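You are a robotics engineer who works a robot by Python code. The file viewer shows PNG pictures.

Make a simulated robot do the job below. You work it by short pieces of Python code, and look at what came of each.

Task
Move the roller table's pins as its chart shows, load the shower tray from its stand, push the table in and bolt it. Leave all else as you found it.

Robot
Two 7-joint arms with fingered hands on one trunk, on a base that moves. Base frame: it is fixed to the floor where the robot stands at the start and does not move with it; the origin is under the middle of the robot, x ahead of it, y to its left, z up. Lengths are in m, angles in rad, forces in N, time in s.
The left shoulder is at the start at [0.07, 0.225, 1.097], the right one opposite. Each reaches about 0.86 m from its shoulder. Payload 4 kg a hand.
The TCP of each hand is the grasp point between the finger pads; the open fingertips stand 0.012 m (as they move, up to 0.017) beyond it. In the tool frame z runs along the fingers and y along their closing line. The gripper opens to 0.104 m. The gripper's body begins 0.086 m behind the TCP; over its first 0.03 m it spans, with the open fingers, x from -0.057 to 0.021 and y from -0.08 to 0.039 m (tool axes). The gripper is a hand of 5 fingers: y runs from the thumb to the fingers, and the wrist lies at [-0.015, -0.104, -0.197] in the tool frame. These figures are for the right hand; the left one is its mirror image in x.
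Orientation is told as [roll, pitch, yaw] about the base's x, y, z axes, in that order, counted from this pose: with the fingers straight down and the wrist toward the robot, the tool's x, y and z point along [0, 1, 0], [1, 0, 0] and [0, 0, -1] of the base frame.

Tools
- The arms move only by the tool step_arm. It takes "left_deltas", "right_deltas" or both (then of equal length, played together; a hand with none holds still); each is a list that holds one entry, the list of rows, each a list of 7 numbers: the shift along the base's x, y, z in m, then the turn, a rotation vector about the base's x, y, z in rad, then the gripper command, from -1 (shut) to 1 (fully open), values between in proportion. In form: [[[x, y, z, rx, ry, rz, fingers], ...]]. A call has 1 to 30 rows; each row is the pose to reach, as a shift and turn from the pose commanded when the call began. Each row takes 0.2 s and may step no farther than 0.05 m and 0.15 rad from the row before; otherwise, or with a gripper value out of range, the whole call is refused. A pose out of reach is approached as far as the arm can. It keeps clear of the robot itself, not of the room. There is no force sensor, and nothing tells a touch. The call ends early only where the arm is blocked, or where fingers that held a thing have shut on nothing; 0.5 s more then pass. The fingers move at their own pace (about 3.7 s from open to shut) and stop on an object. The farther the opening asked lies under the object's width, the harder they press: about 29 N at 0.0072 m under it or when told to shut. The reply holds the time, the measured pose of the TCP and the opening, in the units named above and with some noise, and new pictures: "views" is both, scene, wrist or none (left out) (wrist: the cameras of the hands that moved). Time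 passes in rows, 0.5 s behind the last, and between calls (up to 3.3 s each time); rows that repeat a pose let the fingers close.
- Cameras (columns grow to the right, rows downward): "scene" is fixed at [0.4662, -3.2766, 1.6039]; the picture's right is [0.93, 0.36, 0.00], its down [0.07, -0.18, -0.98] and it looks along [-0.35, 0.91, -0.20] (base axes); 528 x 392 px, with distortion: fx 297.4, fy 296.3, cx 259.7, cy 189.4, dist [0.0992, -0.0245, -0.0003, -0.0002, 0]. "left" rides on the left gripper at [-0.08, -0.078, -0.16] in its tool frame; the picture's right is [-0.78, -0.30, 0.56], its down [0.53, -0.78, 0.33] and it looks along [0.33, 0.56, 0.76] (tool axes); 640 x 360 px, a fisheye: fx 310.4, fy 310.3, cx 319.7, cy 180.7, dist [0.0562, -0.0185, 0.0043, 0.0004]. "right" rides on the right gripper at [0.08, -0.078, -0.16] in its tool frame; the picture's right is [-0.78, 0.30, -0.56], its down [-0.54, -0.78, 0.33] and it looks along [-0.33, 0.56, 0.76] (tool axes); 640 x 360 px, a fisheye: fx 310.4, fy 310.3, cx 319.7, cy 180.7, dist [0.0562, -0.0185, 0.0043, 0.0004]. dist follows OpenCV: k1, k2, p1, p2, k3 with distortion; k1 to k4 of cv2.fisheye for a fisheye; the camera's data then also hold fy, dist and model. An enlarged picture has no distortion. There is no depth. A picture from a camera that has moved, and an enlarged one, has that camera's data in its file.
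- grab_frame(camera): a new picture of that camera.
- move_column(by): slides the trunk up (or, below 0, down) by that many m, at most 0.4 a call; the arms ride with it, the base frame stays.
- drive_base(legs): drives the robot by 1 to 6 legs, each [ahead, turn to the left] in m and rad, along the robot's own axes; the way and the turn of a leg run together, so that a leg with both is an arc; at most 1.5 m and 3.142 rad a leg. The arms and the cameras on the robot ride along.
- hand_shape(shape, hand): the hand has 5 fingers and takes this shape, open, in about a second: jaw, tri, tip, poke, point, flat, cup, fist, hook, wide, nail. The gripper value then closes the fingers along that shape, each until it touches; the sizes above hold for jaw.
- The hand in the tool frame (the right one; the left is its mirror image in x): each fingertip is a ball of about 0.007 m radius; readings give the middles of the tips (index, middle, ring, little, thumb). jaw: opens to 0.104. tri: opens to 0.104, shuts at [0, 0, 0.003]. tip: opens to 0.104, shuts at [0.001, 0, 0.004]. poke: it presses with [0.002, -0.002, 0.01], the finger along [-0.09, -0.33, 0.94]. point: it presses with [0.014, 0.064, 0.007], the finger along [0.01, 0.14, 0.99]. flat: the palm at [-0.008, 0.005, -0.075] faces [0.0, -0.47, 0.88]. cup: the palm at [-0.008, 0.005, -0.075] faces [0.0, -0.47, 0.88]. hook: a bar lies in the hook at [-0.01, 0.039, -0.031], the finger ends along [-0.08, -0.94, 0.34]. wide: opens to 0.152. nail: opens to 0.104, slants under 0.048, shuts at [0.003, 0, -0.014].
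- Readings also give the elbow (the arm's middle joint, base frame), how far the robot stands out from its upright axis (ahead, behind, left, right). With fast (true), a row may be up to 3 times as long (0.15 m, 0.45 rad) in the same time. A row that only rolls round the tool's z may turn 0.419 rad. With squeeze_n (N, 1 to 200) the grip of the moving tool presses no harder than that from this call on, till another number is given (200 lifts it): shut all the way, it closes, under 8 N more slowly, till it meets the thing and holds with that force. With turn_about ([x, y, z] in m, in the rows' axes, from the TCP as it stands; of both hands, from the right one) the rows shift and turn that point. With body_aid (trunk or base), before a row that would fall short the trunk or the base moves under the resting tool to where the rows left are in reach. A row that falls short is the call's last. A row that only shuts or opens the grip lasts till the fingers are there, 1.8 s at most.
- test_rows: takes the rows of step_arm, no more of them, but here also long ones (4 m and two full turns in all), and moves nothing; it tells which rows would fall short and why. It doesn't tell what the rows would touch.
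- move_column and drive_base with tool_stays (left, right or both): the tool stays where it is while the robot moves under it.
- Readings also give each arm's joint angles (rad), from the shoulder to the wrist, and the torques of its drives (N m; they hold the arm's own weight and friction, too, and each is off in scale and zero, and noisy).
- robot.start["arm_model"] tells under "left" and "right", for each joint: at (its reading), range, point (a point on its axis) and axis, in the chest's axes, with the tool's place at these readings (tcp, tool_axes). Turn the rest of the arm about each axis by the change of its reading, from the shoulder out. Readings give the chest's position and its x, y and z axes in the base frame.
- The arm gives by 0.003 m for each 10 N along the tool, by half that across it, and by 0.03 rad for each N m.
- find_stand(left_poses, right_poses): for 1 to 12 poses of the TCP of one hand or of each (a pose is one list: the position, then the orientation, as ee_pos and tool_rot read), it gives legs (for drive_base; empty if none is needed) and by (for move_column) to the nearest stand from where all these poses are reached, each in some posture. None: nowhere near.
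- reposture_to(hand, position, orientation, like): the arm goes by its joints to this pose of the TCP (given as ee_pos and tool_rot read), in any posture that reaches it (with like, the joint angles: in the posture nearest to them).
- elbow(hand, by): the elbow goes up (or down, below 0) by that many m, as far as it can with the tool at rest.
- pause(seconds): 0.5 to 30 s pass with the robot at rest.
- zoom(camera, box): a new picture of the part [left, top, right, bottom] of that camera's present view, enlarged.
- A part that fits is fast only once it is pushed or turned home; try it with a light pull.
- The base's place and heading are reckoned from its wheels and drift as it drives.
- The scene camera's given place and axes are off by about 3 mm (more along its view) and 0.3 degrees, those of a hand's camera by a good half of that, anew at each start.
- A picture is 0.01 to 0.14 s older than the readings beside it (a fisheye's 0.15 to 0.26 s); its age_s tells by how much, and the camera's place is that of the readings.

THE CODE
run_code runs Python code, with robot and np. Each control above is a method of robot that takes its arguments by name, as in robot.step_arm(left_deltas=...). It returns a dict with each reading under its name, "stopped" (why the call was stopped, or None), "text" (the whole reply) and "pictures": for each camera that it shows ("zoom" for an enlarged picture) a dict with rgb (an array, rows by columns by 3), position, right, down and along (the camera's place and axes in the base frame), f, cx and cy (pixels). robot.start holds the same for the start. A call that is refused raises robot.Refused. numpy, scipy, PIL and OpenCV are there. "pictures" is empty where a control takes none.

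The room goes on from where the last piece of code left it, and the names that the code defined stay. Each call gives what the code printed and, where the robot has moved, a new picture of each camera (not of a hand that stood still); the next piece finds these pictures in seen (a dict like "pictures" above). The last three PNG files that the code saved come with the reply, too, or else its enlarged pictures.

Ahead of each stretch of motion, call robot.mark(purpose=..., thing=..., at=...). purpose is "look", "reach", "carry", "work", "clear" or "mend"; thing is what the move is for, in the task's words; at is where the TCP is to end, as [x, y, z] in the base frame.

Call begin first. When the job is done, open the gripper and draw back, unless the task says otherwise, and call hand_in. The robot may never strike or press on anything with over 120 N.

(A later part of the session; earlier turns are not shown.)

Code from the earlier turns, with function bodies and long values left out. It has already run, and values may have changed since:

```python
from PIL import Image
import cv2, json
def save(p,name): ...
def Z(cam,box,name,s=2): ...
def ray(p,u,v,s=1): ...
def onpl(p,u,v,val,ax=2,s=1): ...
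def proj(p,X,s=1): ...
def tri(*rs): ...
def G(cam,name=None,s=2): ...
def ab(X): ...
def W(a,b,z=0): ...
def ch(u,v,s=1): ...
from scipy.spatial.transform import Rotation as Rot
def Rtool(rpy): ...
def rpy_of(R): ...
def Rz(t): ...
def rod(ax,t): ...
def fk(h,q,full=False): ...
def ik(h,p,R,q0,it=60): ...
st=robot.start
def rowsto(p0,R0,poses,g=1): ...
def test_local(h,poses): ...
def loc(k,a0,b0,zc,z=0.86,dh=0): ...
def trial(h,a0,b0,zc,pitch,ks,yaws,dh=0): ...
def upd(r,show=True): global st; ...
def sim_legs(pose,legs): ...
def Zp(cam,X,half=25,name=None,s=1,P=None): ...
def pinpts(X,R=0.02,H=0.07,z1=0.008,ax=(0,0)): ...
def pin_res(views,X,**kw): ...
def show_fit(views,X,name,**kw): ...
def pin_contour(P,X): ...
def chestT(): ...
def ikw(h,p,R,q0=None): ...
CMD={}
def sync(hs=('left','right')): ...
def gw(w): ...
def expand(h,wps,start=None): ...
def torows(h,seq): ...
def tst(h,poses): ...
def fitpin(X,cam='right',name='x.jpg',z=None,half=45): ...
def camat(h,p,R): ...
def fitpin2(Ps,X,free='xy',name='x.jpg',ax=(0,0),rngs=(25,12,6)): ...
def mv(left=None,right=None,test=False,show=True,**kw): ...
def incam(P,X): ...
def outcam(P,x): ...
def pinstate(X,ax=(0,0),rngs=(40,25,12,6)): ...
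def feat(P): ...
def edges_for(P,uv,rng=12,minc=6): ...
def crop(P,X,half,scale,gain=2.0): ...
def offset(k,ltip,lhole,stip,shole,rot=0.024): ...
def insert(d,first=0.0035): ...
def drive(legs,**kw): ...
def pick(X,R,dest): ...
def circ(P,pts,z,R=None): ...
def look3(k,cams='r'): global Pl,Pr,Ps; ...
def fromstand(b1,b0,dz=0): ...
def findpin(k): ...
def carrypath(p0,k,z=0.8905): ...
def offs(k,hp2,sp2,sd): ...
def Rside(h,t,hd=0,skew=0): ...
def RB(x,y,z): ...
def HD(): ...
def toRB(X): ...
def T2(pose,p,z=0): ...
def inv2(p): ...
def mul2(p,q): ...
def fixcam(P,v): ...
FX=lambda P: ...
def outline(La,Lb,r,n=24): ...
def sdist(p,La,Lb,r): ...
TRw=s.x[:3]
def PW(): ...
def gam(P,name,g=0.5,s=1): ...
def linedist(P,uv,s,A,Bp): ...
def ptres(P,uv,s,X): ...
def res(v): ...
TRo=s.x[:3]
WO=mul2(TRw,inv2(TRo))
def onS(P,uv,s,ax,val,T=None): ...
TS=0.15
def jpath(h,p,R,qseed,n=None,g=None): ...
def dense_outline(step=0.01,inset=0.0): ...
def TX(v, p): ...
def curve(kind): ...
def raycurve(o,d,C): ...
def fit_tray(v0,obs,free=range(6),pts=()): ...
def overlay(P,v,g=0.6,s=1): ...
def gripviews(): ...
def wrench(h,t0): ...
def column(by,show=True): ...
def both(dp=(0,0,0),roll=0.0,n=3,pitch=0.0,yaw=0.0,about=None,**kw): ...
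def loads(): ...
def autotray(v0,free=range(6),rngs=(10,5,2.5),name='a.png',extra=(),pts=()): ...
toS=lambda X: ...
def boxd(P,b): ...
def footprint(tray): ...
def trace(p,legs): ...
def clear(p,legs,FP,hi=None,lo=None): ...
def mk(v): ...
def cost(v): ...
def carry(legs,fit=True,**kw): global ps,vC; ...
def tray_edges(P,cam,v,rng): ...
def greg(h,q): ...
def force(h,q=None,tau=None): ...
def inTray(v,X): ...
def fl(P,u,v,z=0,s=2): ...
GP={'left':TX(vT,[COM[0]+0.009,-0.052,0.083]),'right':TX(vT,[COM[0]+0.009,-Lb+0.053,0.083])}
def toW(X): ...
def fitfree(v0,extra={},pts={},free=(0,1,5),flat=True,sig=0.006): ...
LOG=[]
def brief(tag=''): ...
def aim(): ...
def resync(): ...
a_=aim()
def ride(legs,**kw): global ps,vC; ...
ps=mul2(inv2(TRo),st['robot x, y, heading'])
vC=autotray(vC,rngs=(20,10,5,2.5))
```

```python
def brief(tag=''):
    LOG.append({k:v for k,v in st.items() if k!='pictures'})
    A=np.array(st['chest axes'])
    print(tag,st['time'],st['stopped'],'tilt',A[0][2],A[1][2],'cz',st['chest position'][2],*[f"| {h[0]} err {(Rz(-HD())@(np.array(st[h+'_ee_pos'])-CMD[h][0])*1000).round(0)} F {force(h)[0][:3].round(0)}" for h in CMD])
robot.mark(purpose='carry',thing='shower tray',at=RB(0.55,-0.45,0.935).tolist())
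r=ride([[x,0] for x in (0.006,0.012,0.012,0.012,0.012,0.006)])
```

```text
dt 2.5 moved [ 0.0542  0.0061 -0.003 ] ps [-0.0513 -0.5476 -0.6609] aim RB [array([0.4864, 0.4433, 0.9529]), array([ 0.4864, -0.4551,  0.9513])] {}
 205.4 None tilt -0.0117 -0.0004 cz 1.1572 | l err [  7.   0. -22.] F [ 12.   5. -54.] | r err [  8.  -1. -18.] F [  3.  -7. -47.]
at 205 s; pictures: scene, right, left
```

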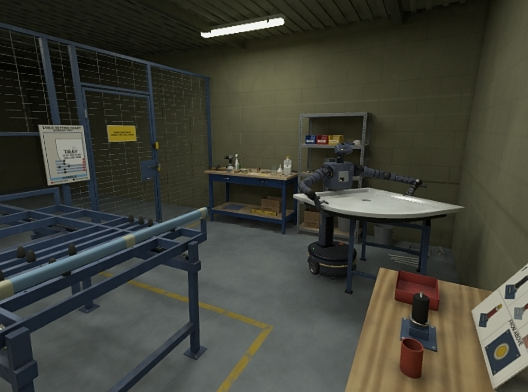

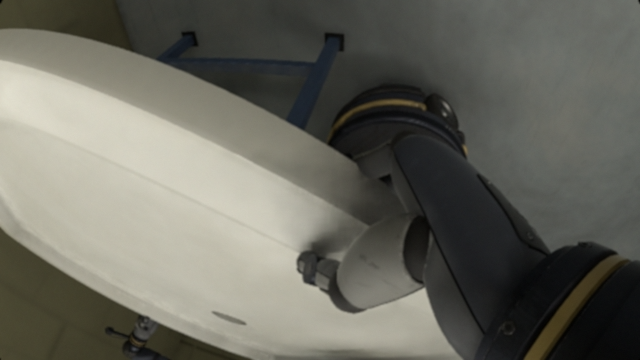

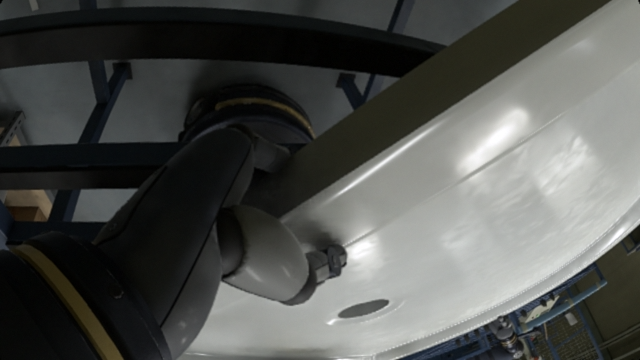

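```python
def feet(lst,half=14,name='s.png'):
    ims=[];out=[]
    for cam,(u,v) in lst:
        P=Z(cam,[max(0,u-half),max(0,v-half),u+half,v+half],'x.jpg',1); out.append(P)
        ims.append(cv2.resize((255*(np.asarray(P['rgb'])/255.)**0.6).astype(np.uint8),(400,400),interpolation=cv2.INTER_AREA))
    Image.fromarray(np.hstack(ims)).save(name); return out
FPs=feet([('right',(334,42)),('right',(189,39)),('left',(122,71)),('left',(345,81))])
for P in FPs: print(toRB(onpl(P,320,320,0.005)))
```

```text
[ 0.4467 -0.1273  0.005 ]
[0.9201 0.2443 0.005 ]
[-0.0733  0.5411  0.005 ]
[ 0.445  -0.1171  0.005 ]
at 205 s; pictures: s.png
```

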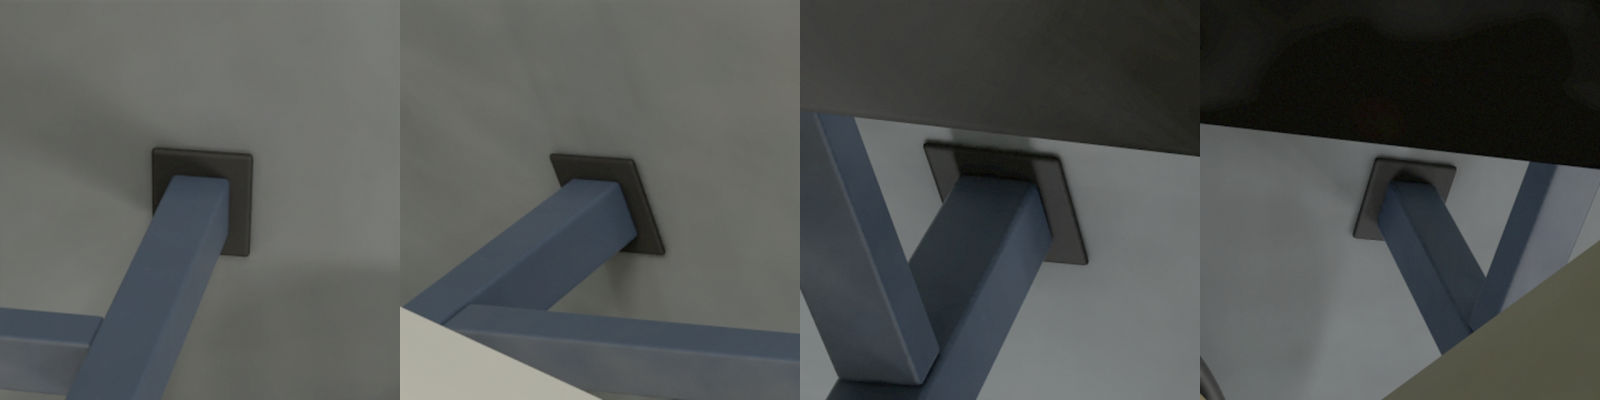

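```python
ps=np.array([-0.057,-0.55,-0.662])
def relock():
    global TRo,WO
    TRo=mul2(st['robot x, y, heading'],inv2(ps)); WO=mul2(TRw,inv2(TRo))
relock(); print(TRo,WO)
Ps=FX(Z('scene',[360,250,460,325],'a.png',2))
for z in (0.75,0.8,0.85,0.9): print(z,T2(inv2(TRw),onpl(FX(G('scene')),1140,803,z,s=3)[:2]))
Pl=Z('left',[540,170,640,290],'b.png',1)
print(proj(Pl,T2(TRo,[0.56,-1.85],0.85)))
```

```text
[ 0.2198  0.518  -0.133 ] [-0.027   0.0064  0.0153]
0.75 [ 0.5653 -1.857   0.    ]
0.8 [ 0.5746 -1.9676  0.    ]
0.85 [ 0.584  -2.0782  0.    ]
0.9 [ 0.5933 -2.1888  0.    ]
[[748.9928 113.5862]]
at 205 s; pictures: a.png, b.png
```

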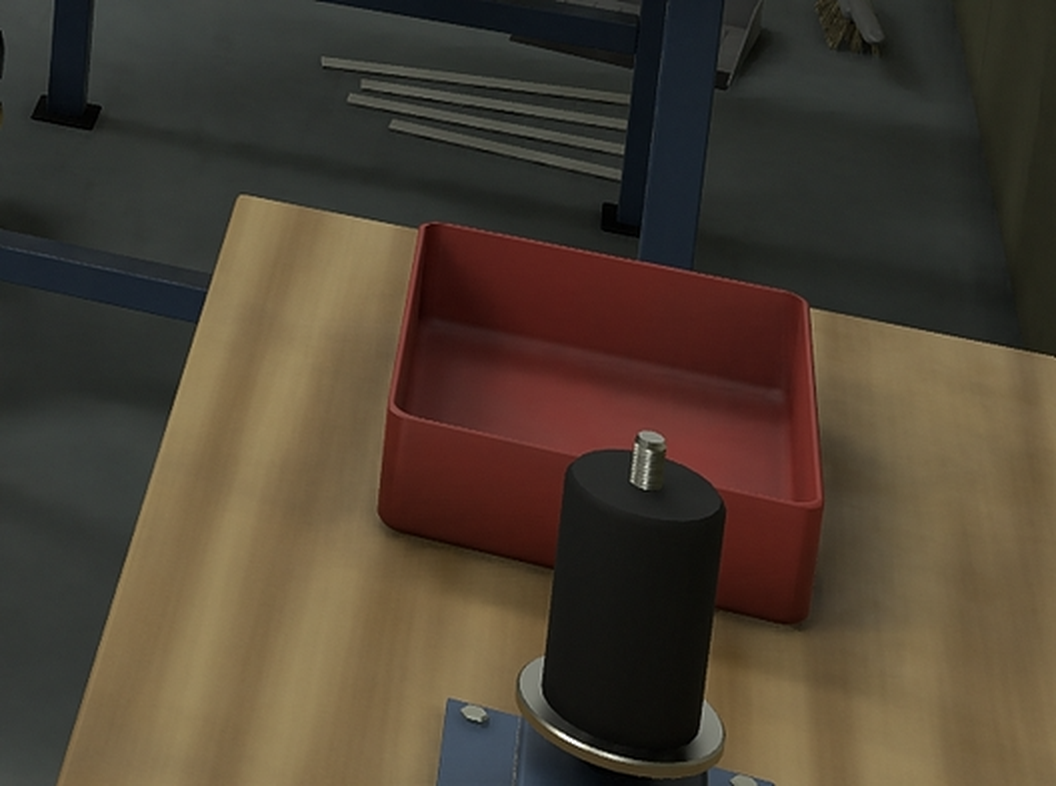

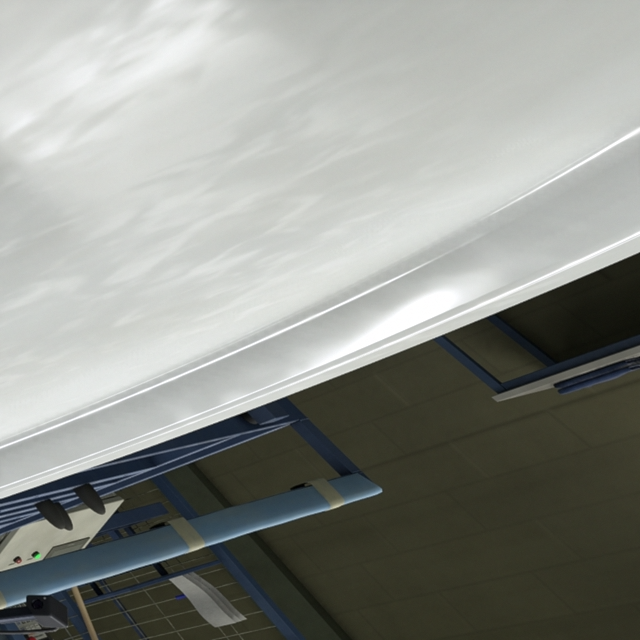

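```python
def go(legs):
    global ps
    p0=ps.copy(); r=ride(legs)
    if r['stopped']: raise RuntimeError('stopped')
    ps=sim_legs(p0,legs); relock(); return r
robot.mark(purpose='carry',thing='shower tray',at=T2(mul2(TRo,[-0.11,-1.0,-1.69]),[0.49,-0.45],0.935).tolist())
go([[0,-1.035]])
go([[x,0] for x in (0.007,0.014,0.016,0.016,0.014,0.007)])
go([[x,0] for x in (0.008,0.016,0.018,0.018,0.016,0.008)])
vC=autotray(vC,rngs=(20,10,5,2.5))
for h in GP: print(h,inTray(vC,st[h+'_ee_pos']))
print(ps)
```

```text
dt 3.5 moved [ 0.0015 -0.0006 -1.012 ] ps [-0.0562 -0.5514 -1.674 ] aim RB [array([0.4845, 0.4439, 0.9373]), array([ 0.483 , -0.453 ,  0.9391])] {}
 208.9 None tilt -0.0107 0.0002 cz 1.158 | l err [ 9.  2. -5.] F [ 11.   6. -56.] | r err [ 9. -1. -5.] F [  4.  -8. -47.]
dt 1.8 moved [0.0005 0.0023 0.002 ] ps [-0.0548 -0.5508 -1.695 ] aim RB [array([0.4861, 0.441 , 0.9376]), array([ 0.482 , -0.4564,  0.939 ])] {'stopped in leg 1': 'the robot was blocked; the commanded pose is now the measured one'}
 210.7 stopped in leg 1: the robot was blocked; the commanded pose is now the measured one tilt -0.0107 -0.0004 cz 1.1571 | l err [  5.   3. -21.] F [ 11.   8. -57.] | r err [  7.  -3. -16.] F [  3. -10. -47.]
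Traceback (most recent call last):
  File "code111", line 9, in <module>
    go([[x,0] for x in (0.007,0.014,0.016,0.016,0.014,0.007)])
    ~~^^^^^^^^^^^^^^^^^^^^^^^^^^^^^^^^^^^^^^^^^^^^^^^^^^^^^^^^
  File "code111", line 5, in go
    if r['stopped']: raise RuntimeError('stopped')
                     ^^^^^^^^^^^^^^^^^^^^^^^^^^^^^
RuntimeError: stopped
at 211 s; pictures: scene, right, left
```

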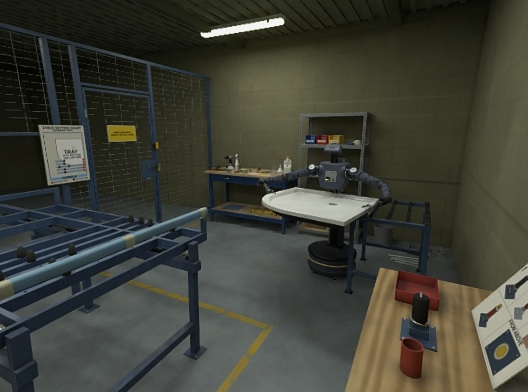

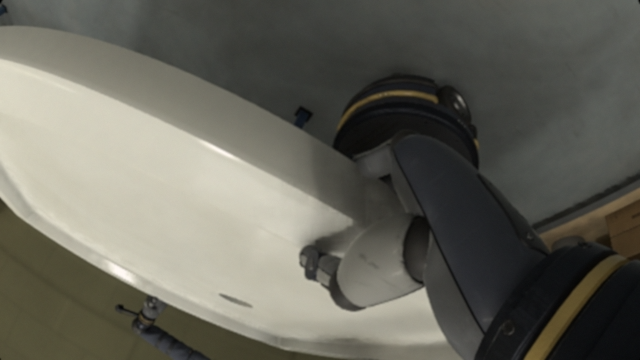

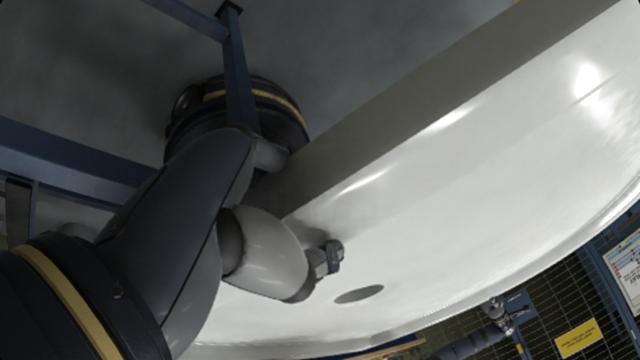

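```python
def aim():
    T={h:[] for h in CMD}
    for k in range(8):
        d=k*0.000125
        r_=robot.test_rows(left_deltas=[[[d,d,d,0,0,0,CMD['left'][2]]]],right_deltas=[[[d,d,d,0,0,0,CMD['right'][2]]]])
        for h in CMD: T[h].append(np.array([v for k,v in r_.items() if k.startswith(h+' fingertips at')][0])-d)
    o={}
    for h in CMD:
        A=np.mean(T[h],0); F=np.array(st[h+'_fingertips']); R,rs=Rot.align_vectors(A-A.mean(0),F-F.mean(0)); R=R.as_matrix()
        o[h]=(A.mean(0)-R@F.mean(0),R,rs)
    return o
def relrot(h,R): return (Rz(-HD())@Rot.from_matrix(R@Rside(h,TS,HD()).T).as_rotvec()).round(3)
a_=aim()
for h in CMD: print(h,toRB(a_[h][0]),a_[h][2],'aim rot',relrot(h,a_[h][1]),'old aim',relrot(h,CMD[h][1]),'meas',relrot(h,Rtool(st[h+'_tool_rot'])))
loads()
vC[2]-=0.015; vC=autotray(vC,rngs=(20,10,5,2.5))
for h in GP: print(h,inTray(vC,st[h+'_ee_pos']))
for L in LOG: print(L['time'],L['left_joint angles'],L['left_joint torques'],L['right_joint angles'],L['right_joint torques'])
print(LOG[-2]['text'][-400:])
```

```text
left [0.486  0.4428 0.9379] 0.0014183066608353604 aim rot [-0.045 -0.004 -0.005] old aim [ 0.05   0.006 -0.019] meas [-0.11   0.005 -0.022]
right [ 0.4822 -0.4576  0.9392] 0.0015199514143016438 aim rot [ 0.03   0.006 -0.014] old aim [-0.05   0.004 -0.008] meas [ 0.106 -0.    -0.007]
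left RB [0.4915 0.4439 0.9164] dtau [21.  14.1 14.4  5.1  9.4 -1.7  0.1] rot [-0.11   0.005 -0.022] fy [0.0184, 0.0107, 0.0167, 0.0397, -0.0079]
right RB [ 0.4889 -0.4593  0.9225] dtau [19.   9.  11.8  6.4  5.9 -1.3 -0.2] rot [ 0.106 -0.    -0.007] fy [0.015, 0.0086, 0.0148, 0.0387, -0.012]
tilt -0.0107 chest [0.0886, -0.0347, 1.1571]
tray [-0.0032 -0.4901  0.8284 -0.0105 -0.0399 -1.8141] RB [0.4776 0.015  0.8284] yaw rel -0.0091 res 0.18 [12, 28, 5, 20, 28, 14]
left [ 0.513  -0.0478  0.092 ]
right [ 0.5189 -0.9509  0.0884]
191.2 [0.951, 1.201, -0.899, 0.99, 2.133, -1.74, 1.337] [33.43, 23.5, 18.77, 6.51, 9.43, -1.44, -0.2] [0.867, 1.082, -0.581, 0.892, 1.908, -1.873, 1.351] [30.25, 19.37, 16.75, 9.45, 6.99, -1.43, 0.11]
191.9 [0.946, 1.208, -0.897, 1.0, 2.136, -1.738, 1.339] [34.65, 22.41, 19.58, 6.4, 9.34, -0.63, -0.07] [0.86, 1.087, -0.579, 0.901, 1.911, -1.873, 1.353] [31.62, 17.84, 17.02, 9.81, 6.93, -0.34, 0.19]
192.5 [0.955, 1.196, -0.899, 0.983, 2.128, -1.744, 1.337] [33.22, 23.94, 19.19, 6.64, 9.5, -1.35, -0.06] [0.871, 1.079, -0.583, 0.887, 1.902, -1.874, 1.351] [30.82, 19.07, 16.89, 9.86, 7.01, -1.22, 0.19]
193.1 [0.958, 1.187, -0.901, 0.972, 2.122, -1.745, 1.333] [35.28, 22.54, 18.76, 6.74, 9.53, -1.49, -0.16] [0.878, 1.07, -0.586, 0.874, 1.895, -1.876, 1.346] [32.0, 18.04, 16.44, 9.89, 7.05, -1.52, 0.09]
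193.4 [0.96, 1.187, -0.901, 0.972, 2.122, -1.747, 1.335] [33.72, 22.41, 19.12, 7.5, 9.47, -1.11, -0.06] [0.88, 1.072, -0.586, 0.874, 1.895, -1.878, 1.347] [30.95, 17.94, 16.73, 10.12, 7.03, -1.0, 0.25]
196.4 [0.96, 1.187, -0.901, 0.972, 2.122, -1.747, 1.335] [34.35, 21.88, 19.12, 7.07, 9.49, -1.27, -0.02] [0.878, 1.07, -0.586, 0.874, 1.895, -1.878, 1.346] [31.41, 17.92, 16.51, 9.91, 6.99, -1.2, 0.2]
197.9 [0.909, 1.229, -0.902, 1.028, 2.154, -1.723, 1.318] [33.03, 25.82, 19.12, 6.07, 9.39, -1.34, 0.05] [0.733, 1.162, -0.55, 1.011, 1.991, -1.812, 1.368] [29.11, 21.44, 18.06, 8.19, 6.92, -1.16, 0.15]
199.6 [0.911, 1.229, -0.901, 1.028, 2.154, -1.723, 1.319] [32.53, 26.58, 19.34, 5.42, 9.19, -1.33, -0.01] [0.728, 1.168, -0.548, 1.018, 1.997, -1.81, 1.37] [28.78, 22.11, 18.19, 8.82, 7.09, -0.92, 0.24]
200.2 [0.911, 1.229, -0.901, 1.028, 2.154, -1.724, 1.319] [32.95, 25.23, 19.07, 6.33, 9.31, -1.27, -0.02] [0.728, 1.168, -0.548, 1.019, 1.997, -1.808, 1.372] [29.25, 22.05, 18.21, 8.28, 7.03, -1.05, 0.16]
202.9 [0.911, 1.229, -0.899, 1.028, 2.154, -1.724, 1.318] [32.82, 24.09, 19.29, 6.32, 9.65, -1.41, -0.07] [0.728, 1.168, -0.546, 1.021, 1.997, -1.808, 1.374] [28.22, 22.18, 18.16, 8.44, 6.99, -0.95, 0.22]
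205.4 [0.911, 1.229, -0.899, 1.03, 2.154, -1.723, 1.319] [32.59, 25.05, 19.05, 6.12, 9.63, -1.52, -0.14] [0.731, 1.166, -0.548, 1.016, 1.993, -1.81, 1.37] [28.93, 22.15, 18.3, 8.07, 7.06, -1.16, 0.18]
208.9 [0.915, 1.225, -0.897, 1.023, 2.15, -1.73, 1.319] [32.95, 24.74, 19.75, 6.6, 9.48, -1.38, -0.01] [0.73, 1.166, -0.546, 1.018, 1.993, -1.812, 1.374] [28.37, 22.32, 18.32, 8.66, 7.17, -0.98, 0.16]
210.7 [0.866, 1.194, -0.888, 0.946, 2.201, -1.742, 1.244] [33.32, 26.17, 18.55, 7.45, 10.43, -2.01, 0.04] [0.705, 1.134, -0.538, 0.944, 2.026, -1.826, 1.309] [28.58, 21.61, 17.61, 9.19, 7.85, -1.67, 0.15]
 1.993, -1.812, 1.374]
right_joint torques: [28.37, 22.32, 18.32, 8.66, 7.17, -0.98, 0.16]
right_elbow: [-0.4638, -0.0688, 1.0648]
trunk travel left (down, up): [-0.652, 0.288]
robot x, y, heading: [0.091, -0.0211, -1.807]
stands out: [0.527, 0.27, 0.688, 0.695]
chest position: [0.0872, -0.0341, 1.158]
chest axes: [[-0.2353, -0.9719, -0.0107], [0.9719, -0.2354, 0.0002], [-0.0027, -0.0104, 0.9999]]
at 211 s; pictures: scene, a.png
```

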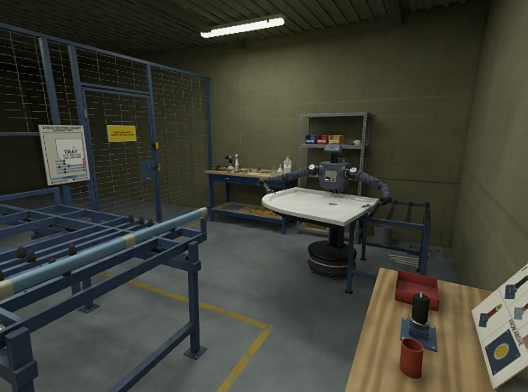

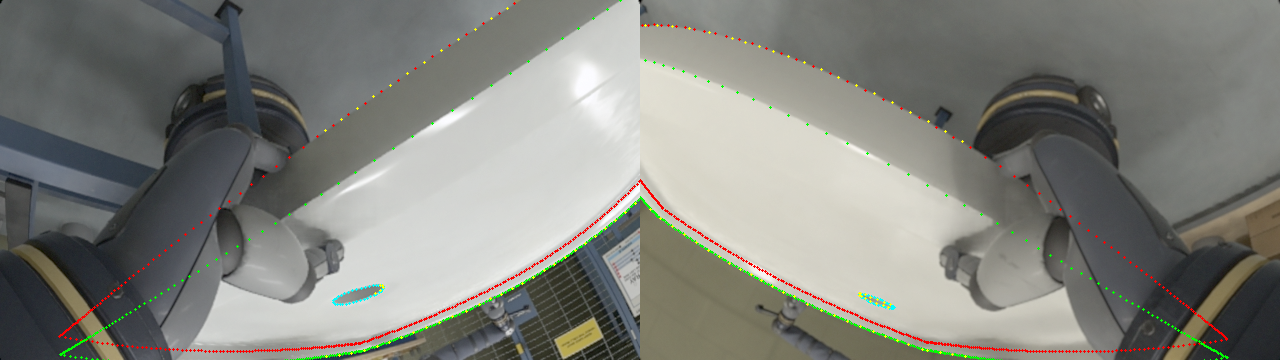

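```python
def resync():
    a_=aim()
    for h in CMD:
        R=CMD[h][1]
        if np.linalg.norm(Rot.from_matrix(a_[h][1]@R.T).as_rotvec())>0.045:
            Rm=Rot.from_rotvec(Rz(HD())@[0,st['chest axes'][0][2],0]).as_matrix()@Rtool(st[h+'_tool_rot'])
            R=Rm if np.linalg.norm(Rot.from_matrix(a_[h][1]@Rm.T).as_rotvec())<0.04 else a_[h][1]
            print('AIM RESET',h)
        CMD[h]=(a_[h][0],R,CMD[h][2])
L=LOG[-2]
for h in CMD:
    R=Rot.from_rotvec(Rz(HD())@[0,L['chest axes'][0][2],0]).as_matrix()@Rtool(L[h+'_tool_rot']); print(h,relrot(h,R)); CMD[h]=(a_[h][0],R,-1)
HOLD={'left':(np.array([0.485,0.4445,0.961]),np.array([0.05,0.012,-0.015])),'right':(np.array([0.483,-0.4565,0.957]),np.array([-0.05,0.012,-0.006]))}
def hold(n,hs=('left','right')):
    return mv(**{h:[(RB(*HOLD[h][0]),Rot.from_rotvec(Rz(HD())@HOLD[h][1]).as_matrix()@Rside(h,TS,HD()),None,n)] for h in hs},show=False)
def go(legs):
    global ps
    p0=ps.copy(); z0={h:CMD[h][0][2] for h in CMD}; r=ride(legs)
    if any(CMD[h][0][2]<z0[h]-0.005 for h in CMD): hold(1); brief('restored')
    if r['stopped']: relock(); raise RuntimeError('stopped')
    ps=sim_legs(p0,legs); relock(); return r
robot.mark(purpose='mend',thing='shower tray',at=RB(*HOLD['right'][0]).tolist())
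hold(6); brief(); loads()
ps=np.array([-0.057,-0.55,-1.697]); relock()
robot.mark(purpose='carry',thing='shower tray',at=T2(mul2(TRo,[-0.11,-1.0,-1.69]),[0.49,-0.45],0.935).tolist())
go([[x,0] for x in (0.007,0.013,0.015,0.015,0.013,0.007)])
vC[2]+=0.022; vC=autotray(vC,rngs=(20,10,5,2.5))
for h in GP: print(h,inTray(vC,st[h+'_ee_pos']))
```

```text
left [-0.038  0.    -0.024]
right [ 0.037 -0.003 -0.008]
 212.2 None tilt -0.0103 -0.0005 cz 1.1571 | l err [  7.   1. -20.] F [ 10.   6. -54.] | r err [  7.  -1. -16.] F [  3.  -8. -46.]
left RB [0.4924 0.4455 0.9411] dtau [19.9 12.4 15.4  4.2  8.3 -1.  -0. ] rot [-0.051  0.013 -0.01 ] fy [0.0192, 0.0096, 0.0167, 0.0397, -0.0113]
right RB [ 0.4899 -0.4574  0.9412] dtau [18.8  9.1 12.1  5.8  4.8 -0.6 -0.3] rot [ 0.052  0.015 -0.01 ] fy [0.0157, 0.0084, 0.0148, 0.0387, -0.0129]
tilt -0.0103 chest [0.0887, -0.0343, 1.1571]
dt 2.5 moved [ 0.0695 -0.0031 -0.006 ] ps [-0.0688 -0.6186 -1.703 ] aim RB [array([0.4823, 0.4491, 0.9607]), array([ 0.4859, -0.4508,  0.9575])] {}
 214.7 None tilt -0.0119 -0.0004 cz 1.1576 | l err [  8.   2. -21.] F [ 11.   6. -55.] | r err [  8.  -1. -17.] F [  4.  -8. -47.]
tray [-0.0178 -0.5592  0.8519 -0.0053 -0.019  -1.8098] RB [0.4786 0.0227 0.8519] yaw rel 0.0012 res 0.21 [12, 22, 7, 20, 22, 15]
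left [ 0.5137 -0.0482  0.0893]
right [ 0.5156 -0.9508  0.0855]
at 215 s; pictures: scene, right, left, a.png
```

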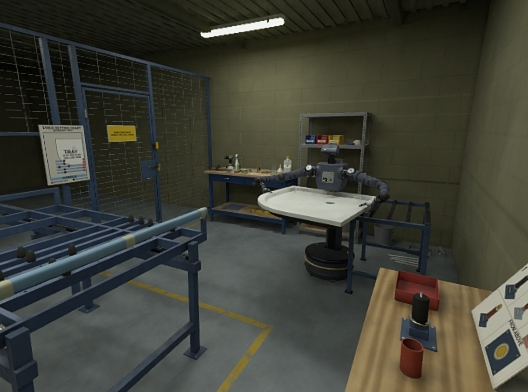

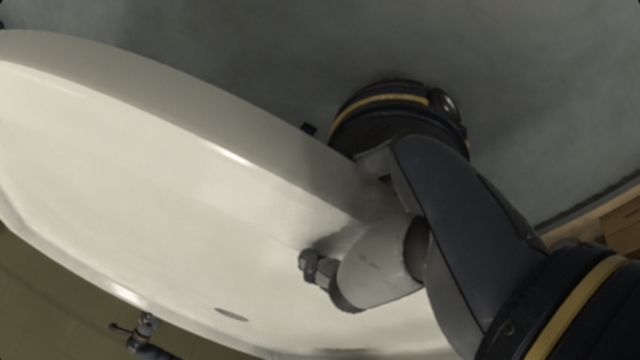

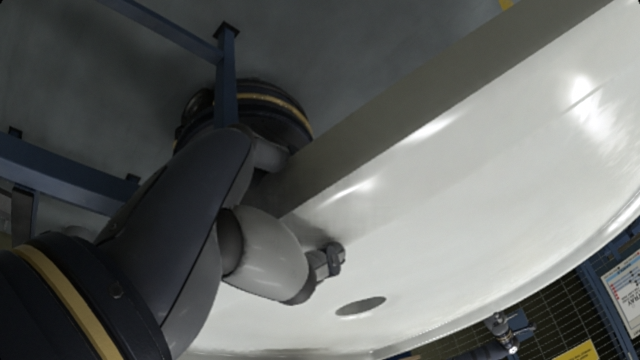

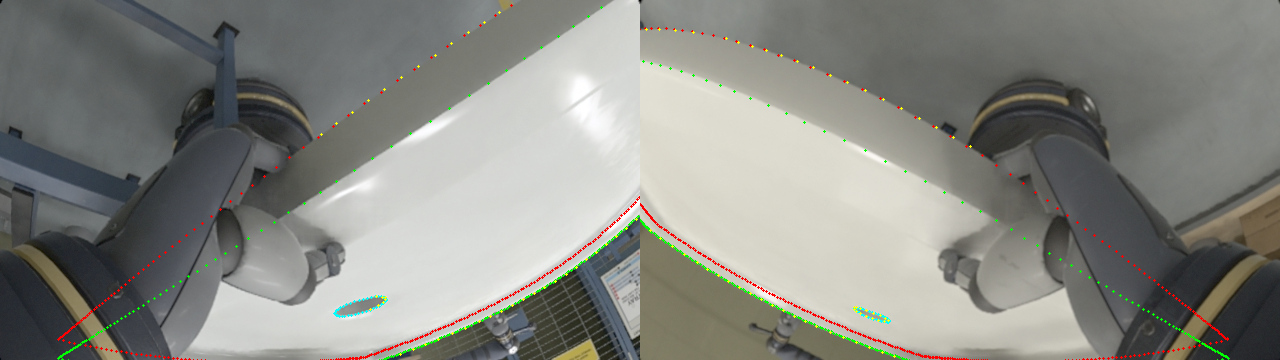

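```python
f_=toRB(onpl(G('left'),226,32,0.005)); print('leg RB',f_,'expected',T2(inv2(ps),[0.22,-0.92]))
assert f_[1]>0.305
go([[x,0] for x in (0.008,0.015,0.018,0.018,0.015,0.008)])
go([[x,0] for x in (0.008,0.017,0.02,0.02,0.017,0.008)])
vC=autotray(vC,rngs=(20,10,5,2.5))
for h in GP: print(h,inTray(vC,st[h+'_ee_pos']))
print(ps)
```

```text
leg RB [0.2671 0.3284 0.005 ] expected [0.2622 0.3214 0.    ]
dt 2.6 moved [0.082  0.0014 0.003 ] ps [-0.0748 -0.701  -1.694 ] aim RB [array([0.4821, 0.4463, 0.9607]), array([ 0.4827, -0.4536,  0.9575])] {}
 217.3 None tilt -0.0118 -0.0004 cz 1.1572 | l err [ 10.   1. -21.] F [ 10.   5. -54.] | r err [  8.  -1. -17.] F [  4.  -8. -47.]
dt 2.6 moved [ 0.0882 -0.0008 -0.002 ] ps [-0.088  -0.7881 -1.699 ] aim RB [array([0.4824, 0.4468, 0.9607]), array([ 0.4834, -0.453 ,  0.9575])] {}
 219.9 None tilt -0.0115 -0.0004 cz 1.1569 | l err [  9.   2. -20.] F [ 11.   6. -55.] | r err [  8.  -1. -15.] F [  4.  -8. -46.]
tray [-0.0614 -0.7231  0.8523 -0.0076 -0.0228 -1.8109] RB [0.4779 0.018  0.8523] yaw rel -0.0009 res 0.16 [13, 22, 7, 18, 22, 15]
left [ 0.5151 -0.0462  0.0912]
right [ 0.515  -0.9481  0.0859]
[-0.0875 -0.7901 -1.697 ]
at 220 s; pictures: scene, right, left, a.png
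```

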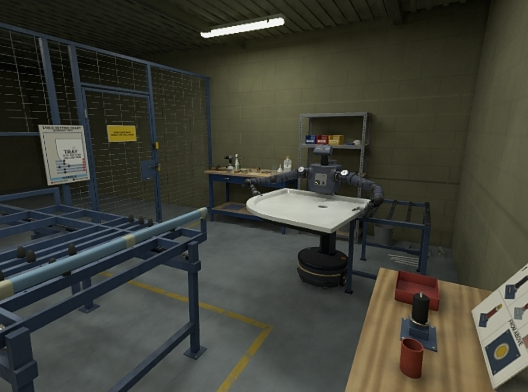

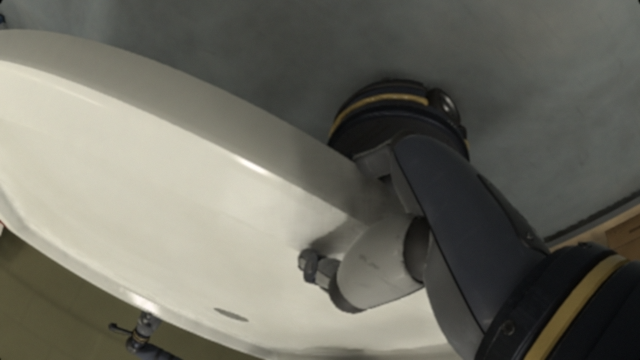

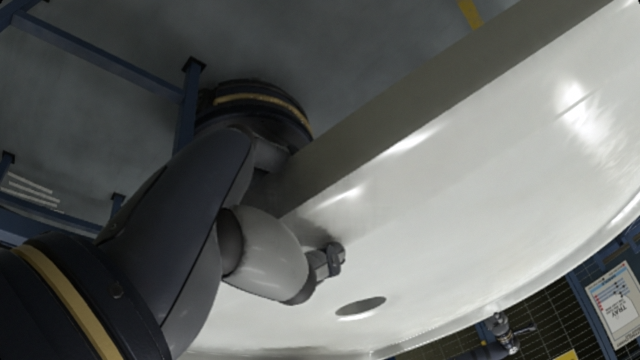

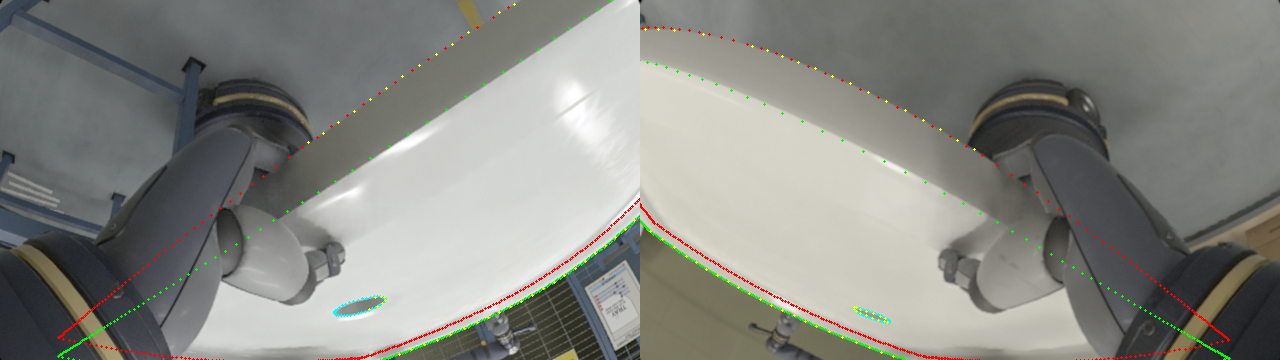

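```python
f_=toRB(onpl(G('left'),194,66,0.005)); print('leg RB',f_,'expected',T2(inv2(ps),[0.22,-0.92]))
assert f_[1]>0.305
def creep(D): 
    w=np.array([8,17,20,20,17,8])/90.; return go([[x,0] for x in D*w])
creep(0.10); creep(0.11)
vC=autotray(vC,rngs=(20,10,5,2.5))
for h in GP: print(h,inTray(vC,st[h+'_ee_pos']))
print(ps)
```

```text
leg RB [0.0982 0.3231 0.005 ] expected [0.0902 0.3214 0.    ]
dt 3.3 moved [0.0293 0.0013 0.    ] ps [-0.0899 -0.8193 -1.697 ] aim RB [array([0.4807, 0.4454, 0.9607]), array([ 0.4814, -0.4544,  0.9575])] {'stopped in leg 3': "the robot was blocked (the scanner: something stands in the base's way); the commanded pose is now the measured one"}
 223.2 stopped in leg 3: the robot was blocked (the scanner: something stands in the base's way); the commanded pose is now the measured one tilt -0.0109 -0.0004 cz 1.1581 | l err [  7.   1. -21.] F [ 10.   6. -55.] | r err [  7.  -1. -16.] F [  3.  -8. -46.]
Traceback (most recent call last):
  File "code115", line 6, in <module>
    creep(0.10); creep(0.11)
    ~~~~~^^^^^^
  File "code115", line 5, in creep
    w=np.array([8,17,20,20,17,8])/90.; return go([[x,0] for x in D*w])
                                              ~~^^^^^^^^^^^^^^^^^^^^^^
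  File "code113", line 21, in go
    if r['stopped']: relock(); raise RuntimeError('stopped')
                               ^^^^^^^^^^^^^^^^^^^^^^^^^^^^^
RuntimeError: stopped
at 223 s; pictures: scene, right, left
```

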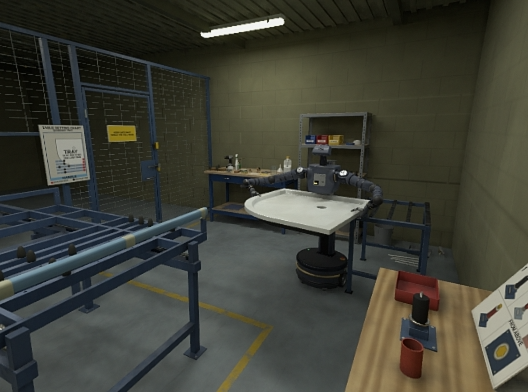

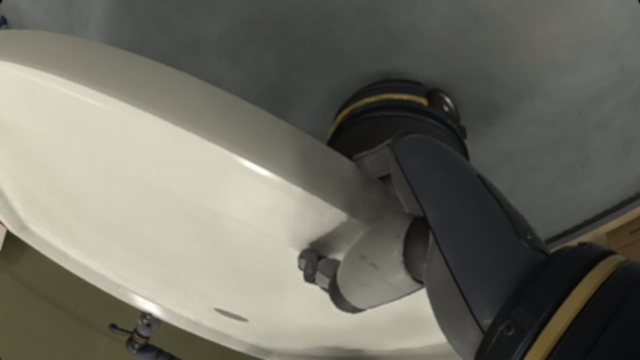

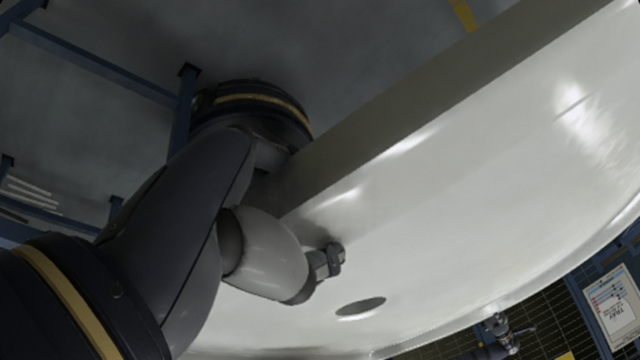

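```python
robot.mark(purpose='carry',thing='shower tray',at=T2(mul2(TRo,[-0.10,-1.10,-1.47]),[0.49,-0.45],0.94).tolist())
go([[0,-0.22]]); creep(0.095)
f_=T2(inv2(ps),[0.22,-0.92]); print('expected',f_)
P=Zp('left',RB(f_[0],f_[1],0.005),half=18,name='s.png'); print(toRB(onpl(P,320,320,0.005)))
```

```text
dt 2.2 moved [ 0.     0.    -0.007] ps [-0.0899 -0.8193 -1.704 ] aim RB [array([0.4806, 0.4455, 0.9607]), array([ 0.4814, -0.4544,  0.9575])] {'stopped in leg 1': "the robot was blocked (the scanner: something stands in the base's way); the commanded pose is now the measured one"}
 225.4 stopped in leg 1: the robot was blocked (the scanner: something stands in the base's way); the commanded pose is now the measured one tilt -0.0107 -0.0005 cz 1.1581 | l err [  7.   0. -21.] F [ 10.   6. -54.] | r err [  7.  -1. -16.] F [  3.  -8. -47.]
Traceback (most recent call last):
  File "code116", line 3, in <module>
    go([[0,-0.22]]); creep(0.095)
    ~~^^^^^^^^^^^^^
  File "code113", line 21, in go
    if r['stopped']: relock(); raise RuntimeError('stopped')
                               ^^^^^^^^^^^^^^^^^^^^^^^^^^^^^
RuntimeError: stopped
at 225 s; pictures: scene, right, left
```

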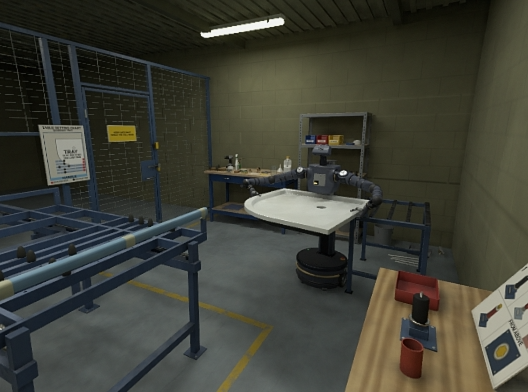

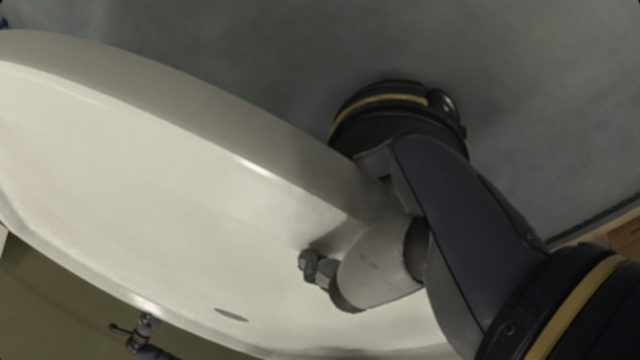

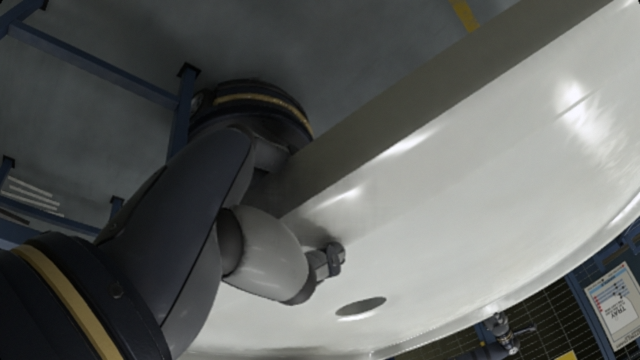

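```python
P=Z('left',[160,50,240,130],'x.jpg',1); Image.fromarray((255*(np.asarray(P['rgb'])/255.)**0.6).astype(np.uint8)).resize((1280,1280),Image.LANCZOS).save('a.png')
Ps=Z('scene',[290,240,370,300],'s.png',2)
```

```text
at 225 s; pictures: a.png, s.png
```

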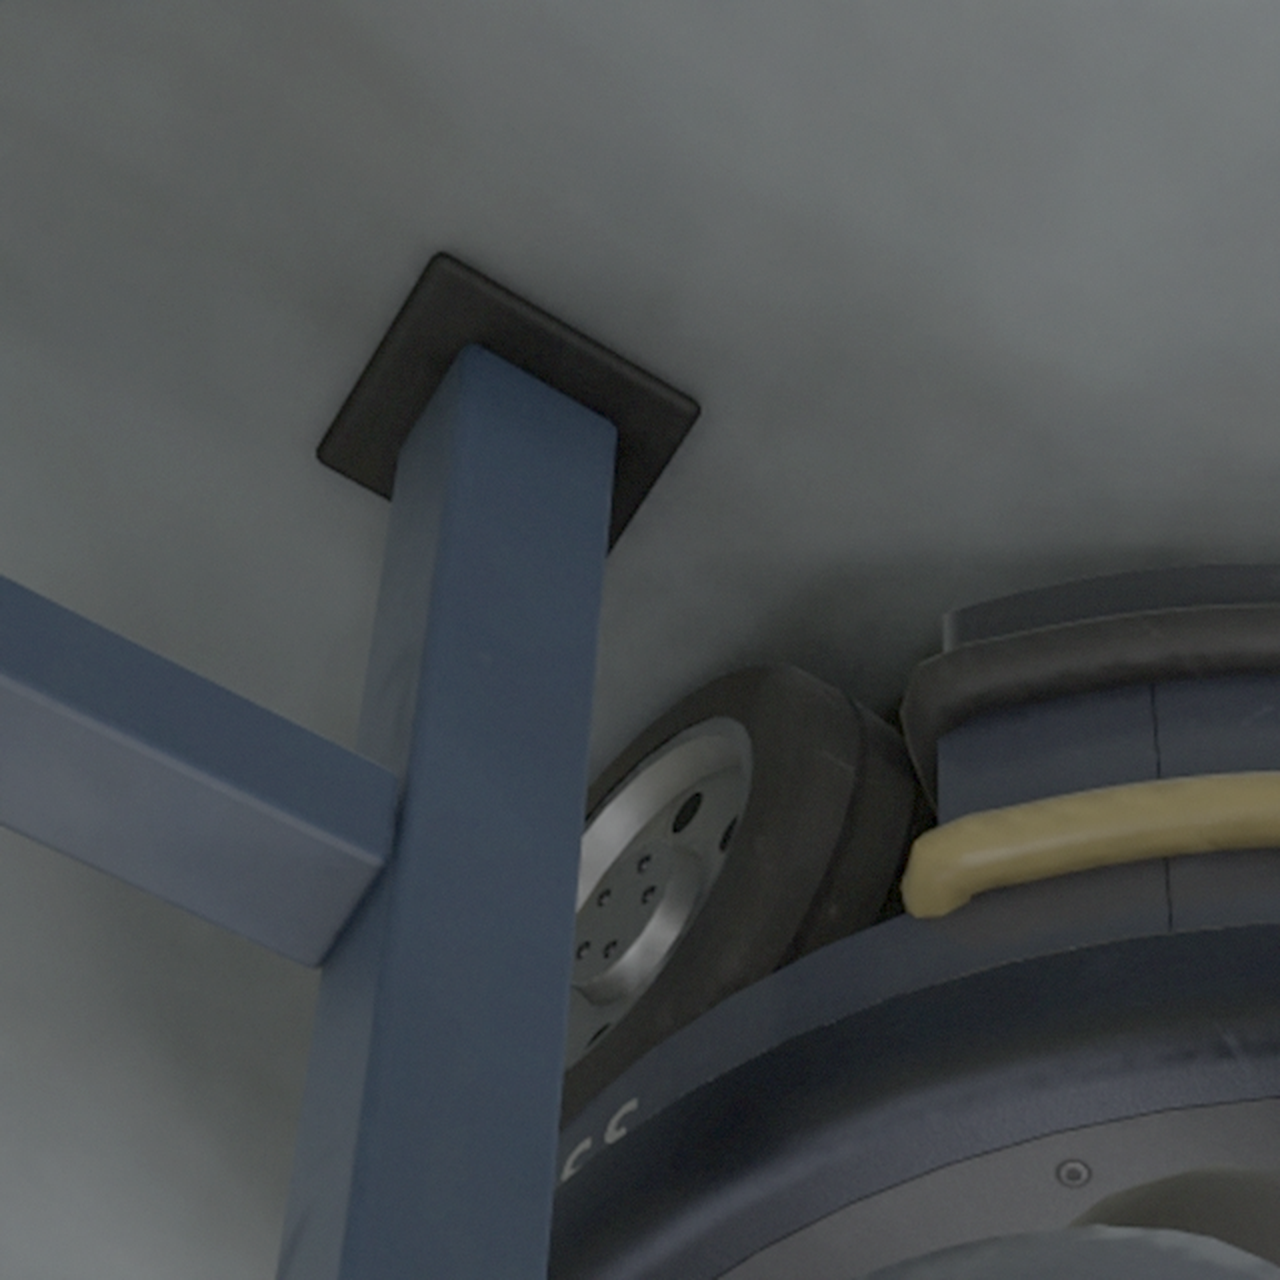

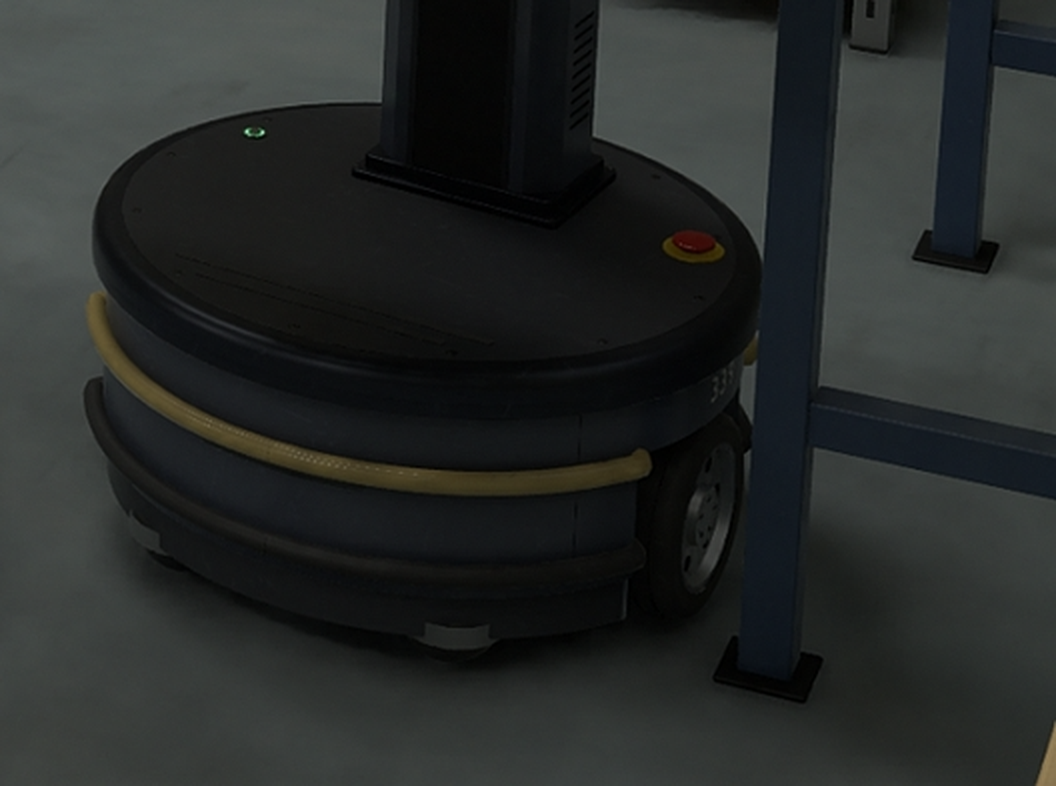

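```python
robot.mark(purpose='mend',thing='shower tray',at=RB(0.43,-0.455,0.94).tolist())
creep(-0.05)
robot.mark(purpose='carry',thing='shower tray',at=T2(mul2(TRo,[-0.12,-1.10,-1.5]),[0.49,-0.45],0.94).tolist())
go([[0,-0.38]]); creep(0.105)
f_=T2(inv2(ps),[0.22,-0.92]); print(ps,'expected',f_)
P=Zp('left',RB(f_[0],f_[1],0.005),half=18,name='s.png'); print(toRB(onpl(P,320,320,0.005)))
```

```text
dt 2.3 moved [-0.0496  0.0018 -0.003 ] ps [-0.0815 -0.7704 -1.707 ] aim RB [array([0.4803, 0.4451, 0.9607]), array([ 0.4835, -0.4547,  0.9575])] {}
 227.7 None tilt -0.0098 -0.0004 cz 1.157 | l err [  5.   3. -20.] F [ 10.   6. -55.] | r err [  7.  -1. -16.] F [  2.  -8. -47.]
dt 2.2 moved [ 0.0042 -0.0051 -0.377 ] ps [-0.0889 -0.7733 -2.081 ] aim RB [array([0.4755, 0.4493, 0.9607]), array([ 0.4797, -0.4506,  0.9575])] {}
 229.9 None tilt -0.0107 0.0001 cz 1.1562 | l err [  6.   1. -21.] F [ 11.   6. -54.] | r err [  7.  -2. -15.] F [  3.  -8. -47.]
AIM RESET left
dt 2.5 moved [0.0287 0.0024 0.002 ] ps [-0.0953 -0.796  -2.082 ] aim RB [array([0.4803, 0.4465, 0.9607]), array([ 0.4817, -0.4543,  0.9574])] {'stopped in leg 3': 'the robot was blocked; the commanded pose is now the measured one'}
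 232.4 stopped in leg 3: the robot was blocked; the commanded pose is now the measured one tilt -0.021 -0.0007 cz 1.1581 | l err [ 15.   2. -22.] F [ 13.   6. -54.] | r err [ 16.  -2. -18.] F [  5.  -7. -46.]
Traceback (most recent call last):
  File "code118", line 5, in <module>
    go([[0,-0.38]]); creep(0.105)
                     ~~~~~^^^^^^^
  File "code115", line 5, in creep
    w=np.array([8,17,20,20,17,8])/90.; return go([[x,0] for x in D*w])
                                              ~~^^^^^^^^^^^^^^^^^^^^^^
  File "code113", line 21, in go
    if r['stopped']: relock(); raise RuntimeError('stopped')
                               ^^^^^^^^^^^^^^^^^^^^^^^^^^^^^
RuntimeError: stopped
at 232 s; pictures: scene, right, left
```

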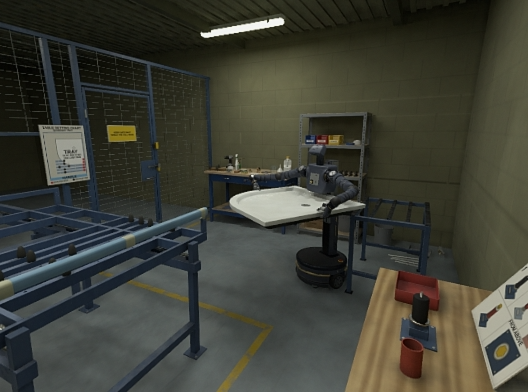

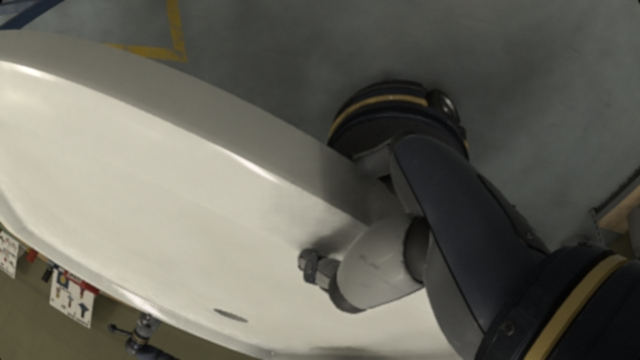

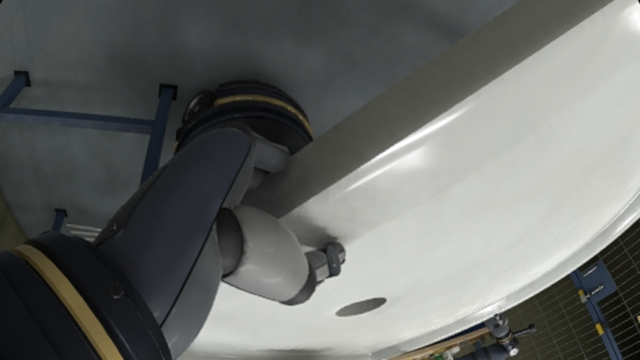

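```python
def resync():
    a_=aim()
    for h in CMD:
        R=CMD[h][1]
        if a_[h][0][2]<CMD[h][0][2]-0.006:
            R=Rot.from_rotvec(Rz(HD())@[0,st['chest axes'][0][2],0]).as_matrix()@Rtool(st[h+'_tool_rot']); print('AIM RESET',h)
        CMD[h]=(a_[h][0],R,CMD[h][2])
for h in CMD: CMD[h]=(CMD[h][0],Rot.from_rotvec(Rz(HD())@HOLD[h][1]).as_matrix()@Rside(h,TS,HD()),-1)
both(n=9,show=False); brief()
f_=toRB(onpl(G('left'),168,92,0.005)); f2=toRB(onpl(G('left'),22,79,0.005)); print(f_,f2,'expected',T2(inv2(ps),[0.22,-0.92]),T2(inv2(ps),[0.817,-0.92]))
creep(0.075)
vC=autotray(vC,rngs=(20,10,5,2.5))
for h in GP: print(h,inTray(vC,st[h+'_ee_pos']))
print(ps)
```

```text
234.4 None tilt -0.011 -0.0004 cz 1.1563 | l err [  7.   2. -21.] F [ 10.   6. -55.] | r err [  6.  -1. -16.] F [  2.  -8. -46.]
[-0.054   0.3367  0.005 ] [-0.3592  0.8518  0.005 ] expected [-0.0461  0.3356  0.    ] [-0.3382  0.8563  0.    ]
dt 2.5 moved [ 0.0731 -0.0049  0.    ] ps [-0.1353 -0.8574 -2.082 ] aim RB [array([0.4817, 0.4506, 0.9609]), array([ 0.4828, -0.4498,  0.9574])] {}
 236.9 None tilt -0.0114 -0.0004 cz 1.1571 | l err [  7.   3. -22.] F [ 12.   8. -54.] | r err [  7.  -0. -16.] F [  4.  -9. -46.]
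tray [-0.2837 -0.7195  0.8516 -0.0055 -0.021  -2.196 ] RB [0.476  0.0239 0.8516] yaw rel -0.001 res 0.19 [12, 22, 7, 13, 21, 16]
left [ 0.5133 -0.0467  0.0897]
right [ 0.5153 -0.95    0.0872]
[-0.1319 -0.8614 -2.082 ]
at 237 s; pictures: scene, right, left, a.png
```

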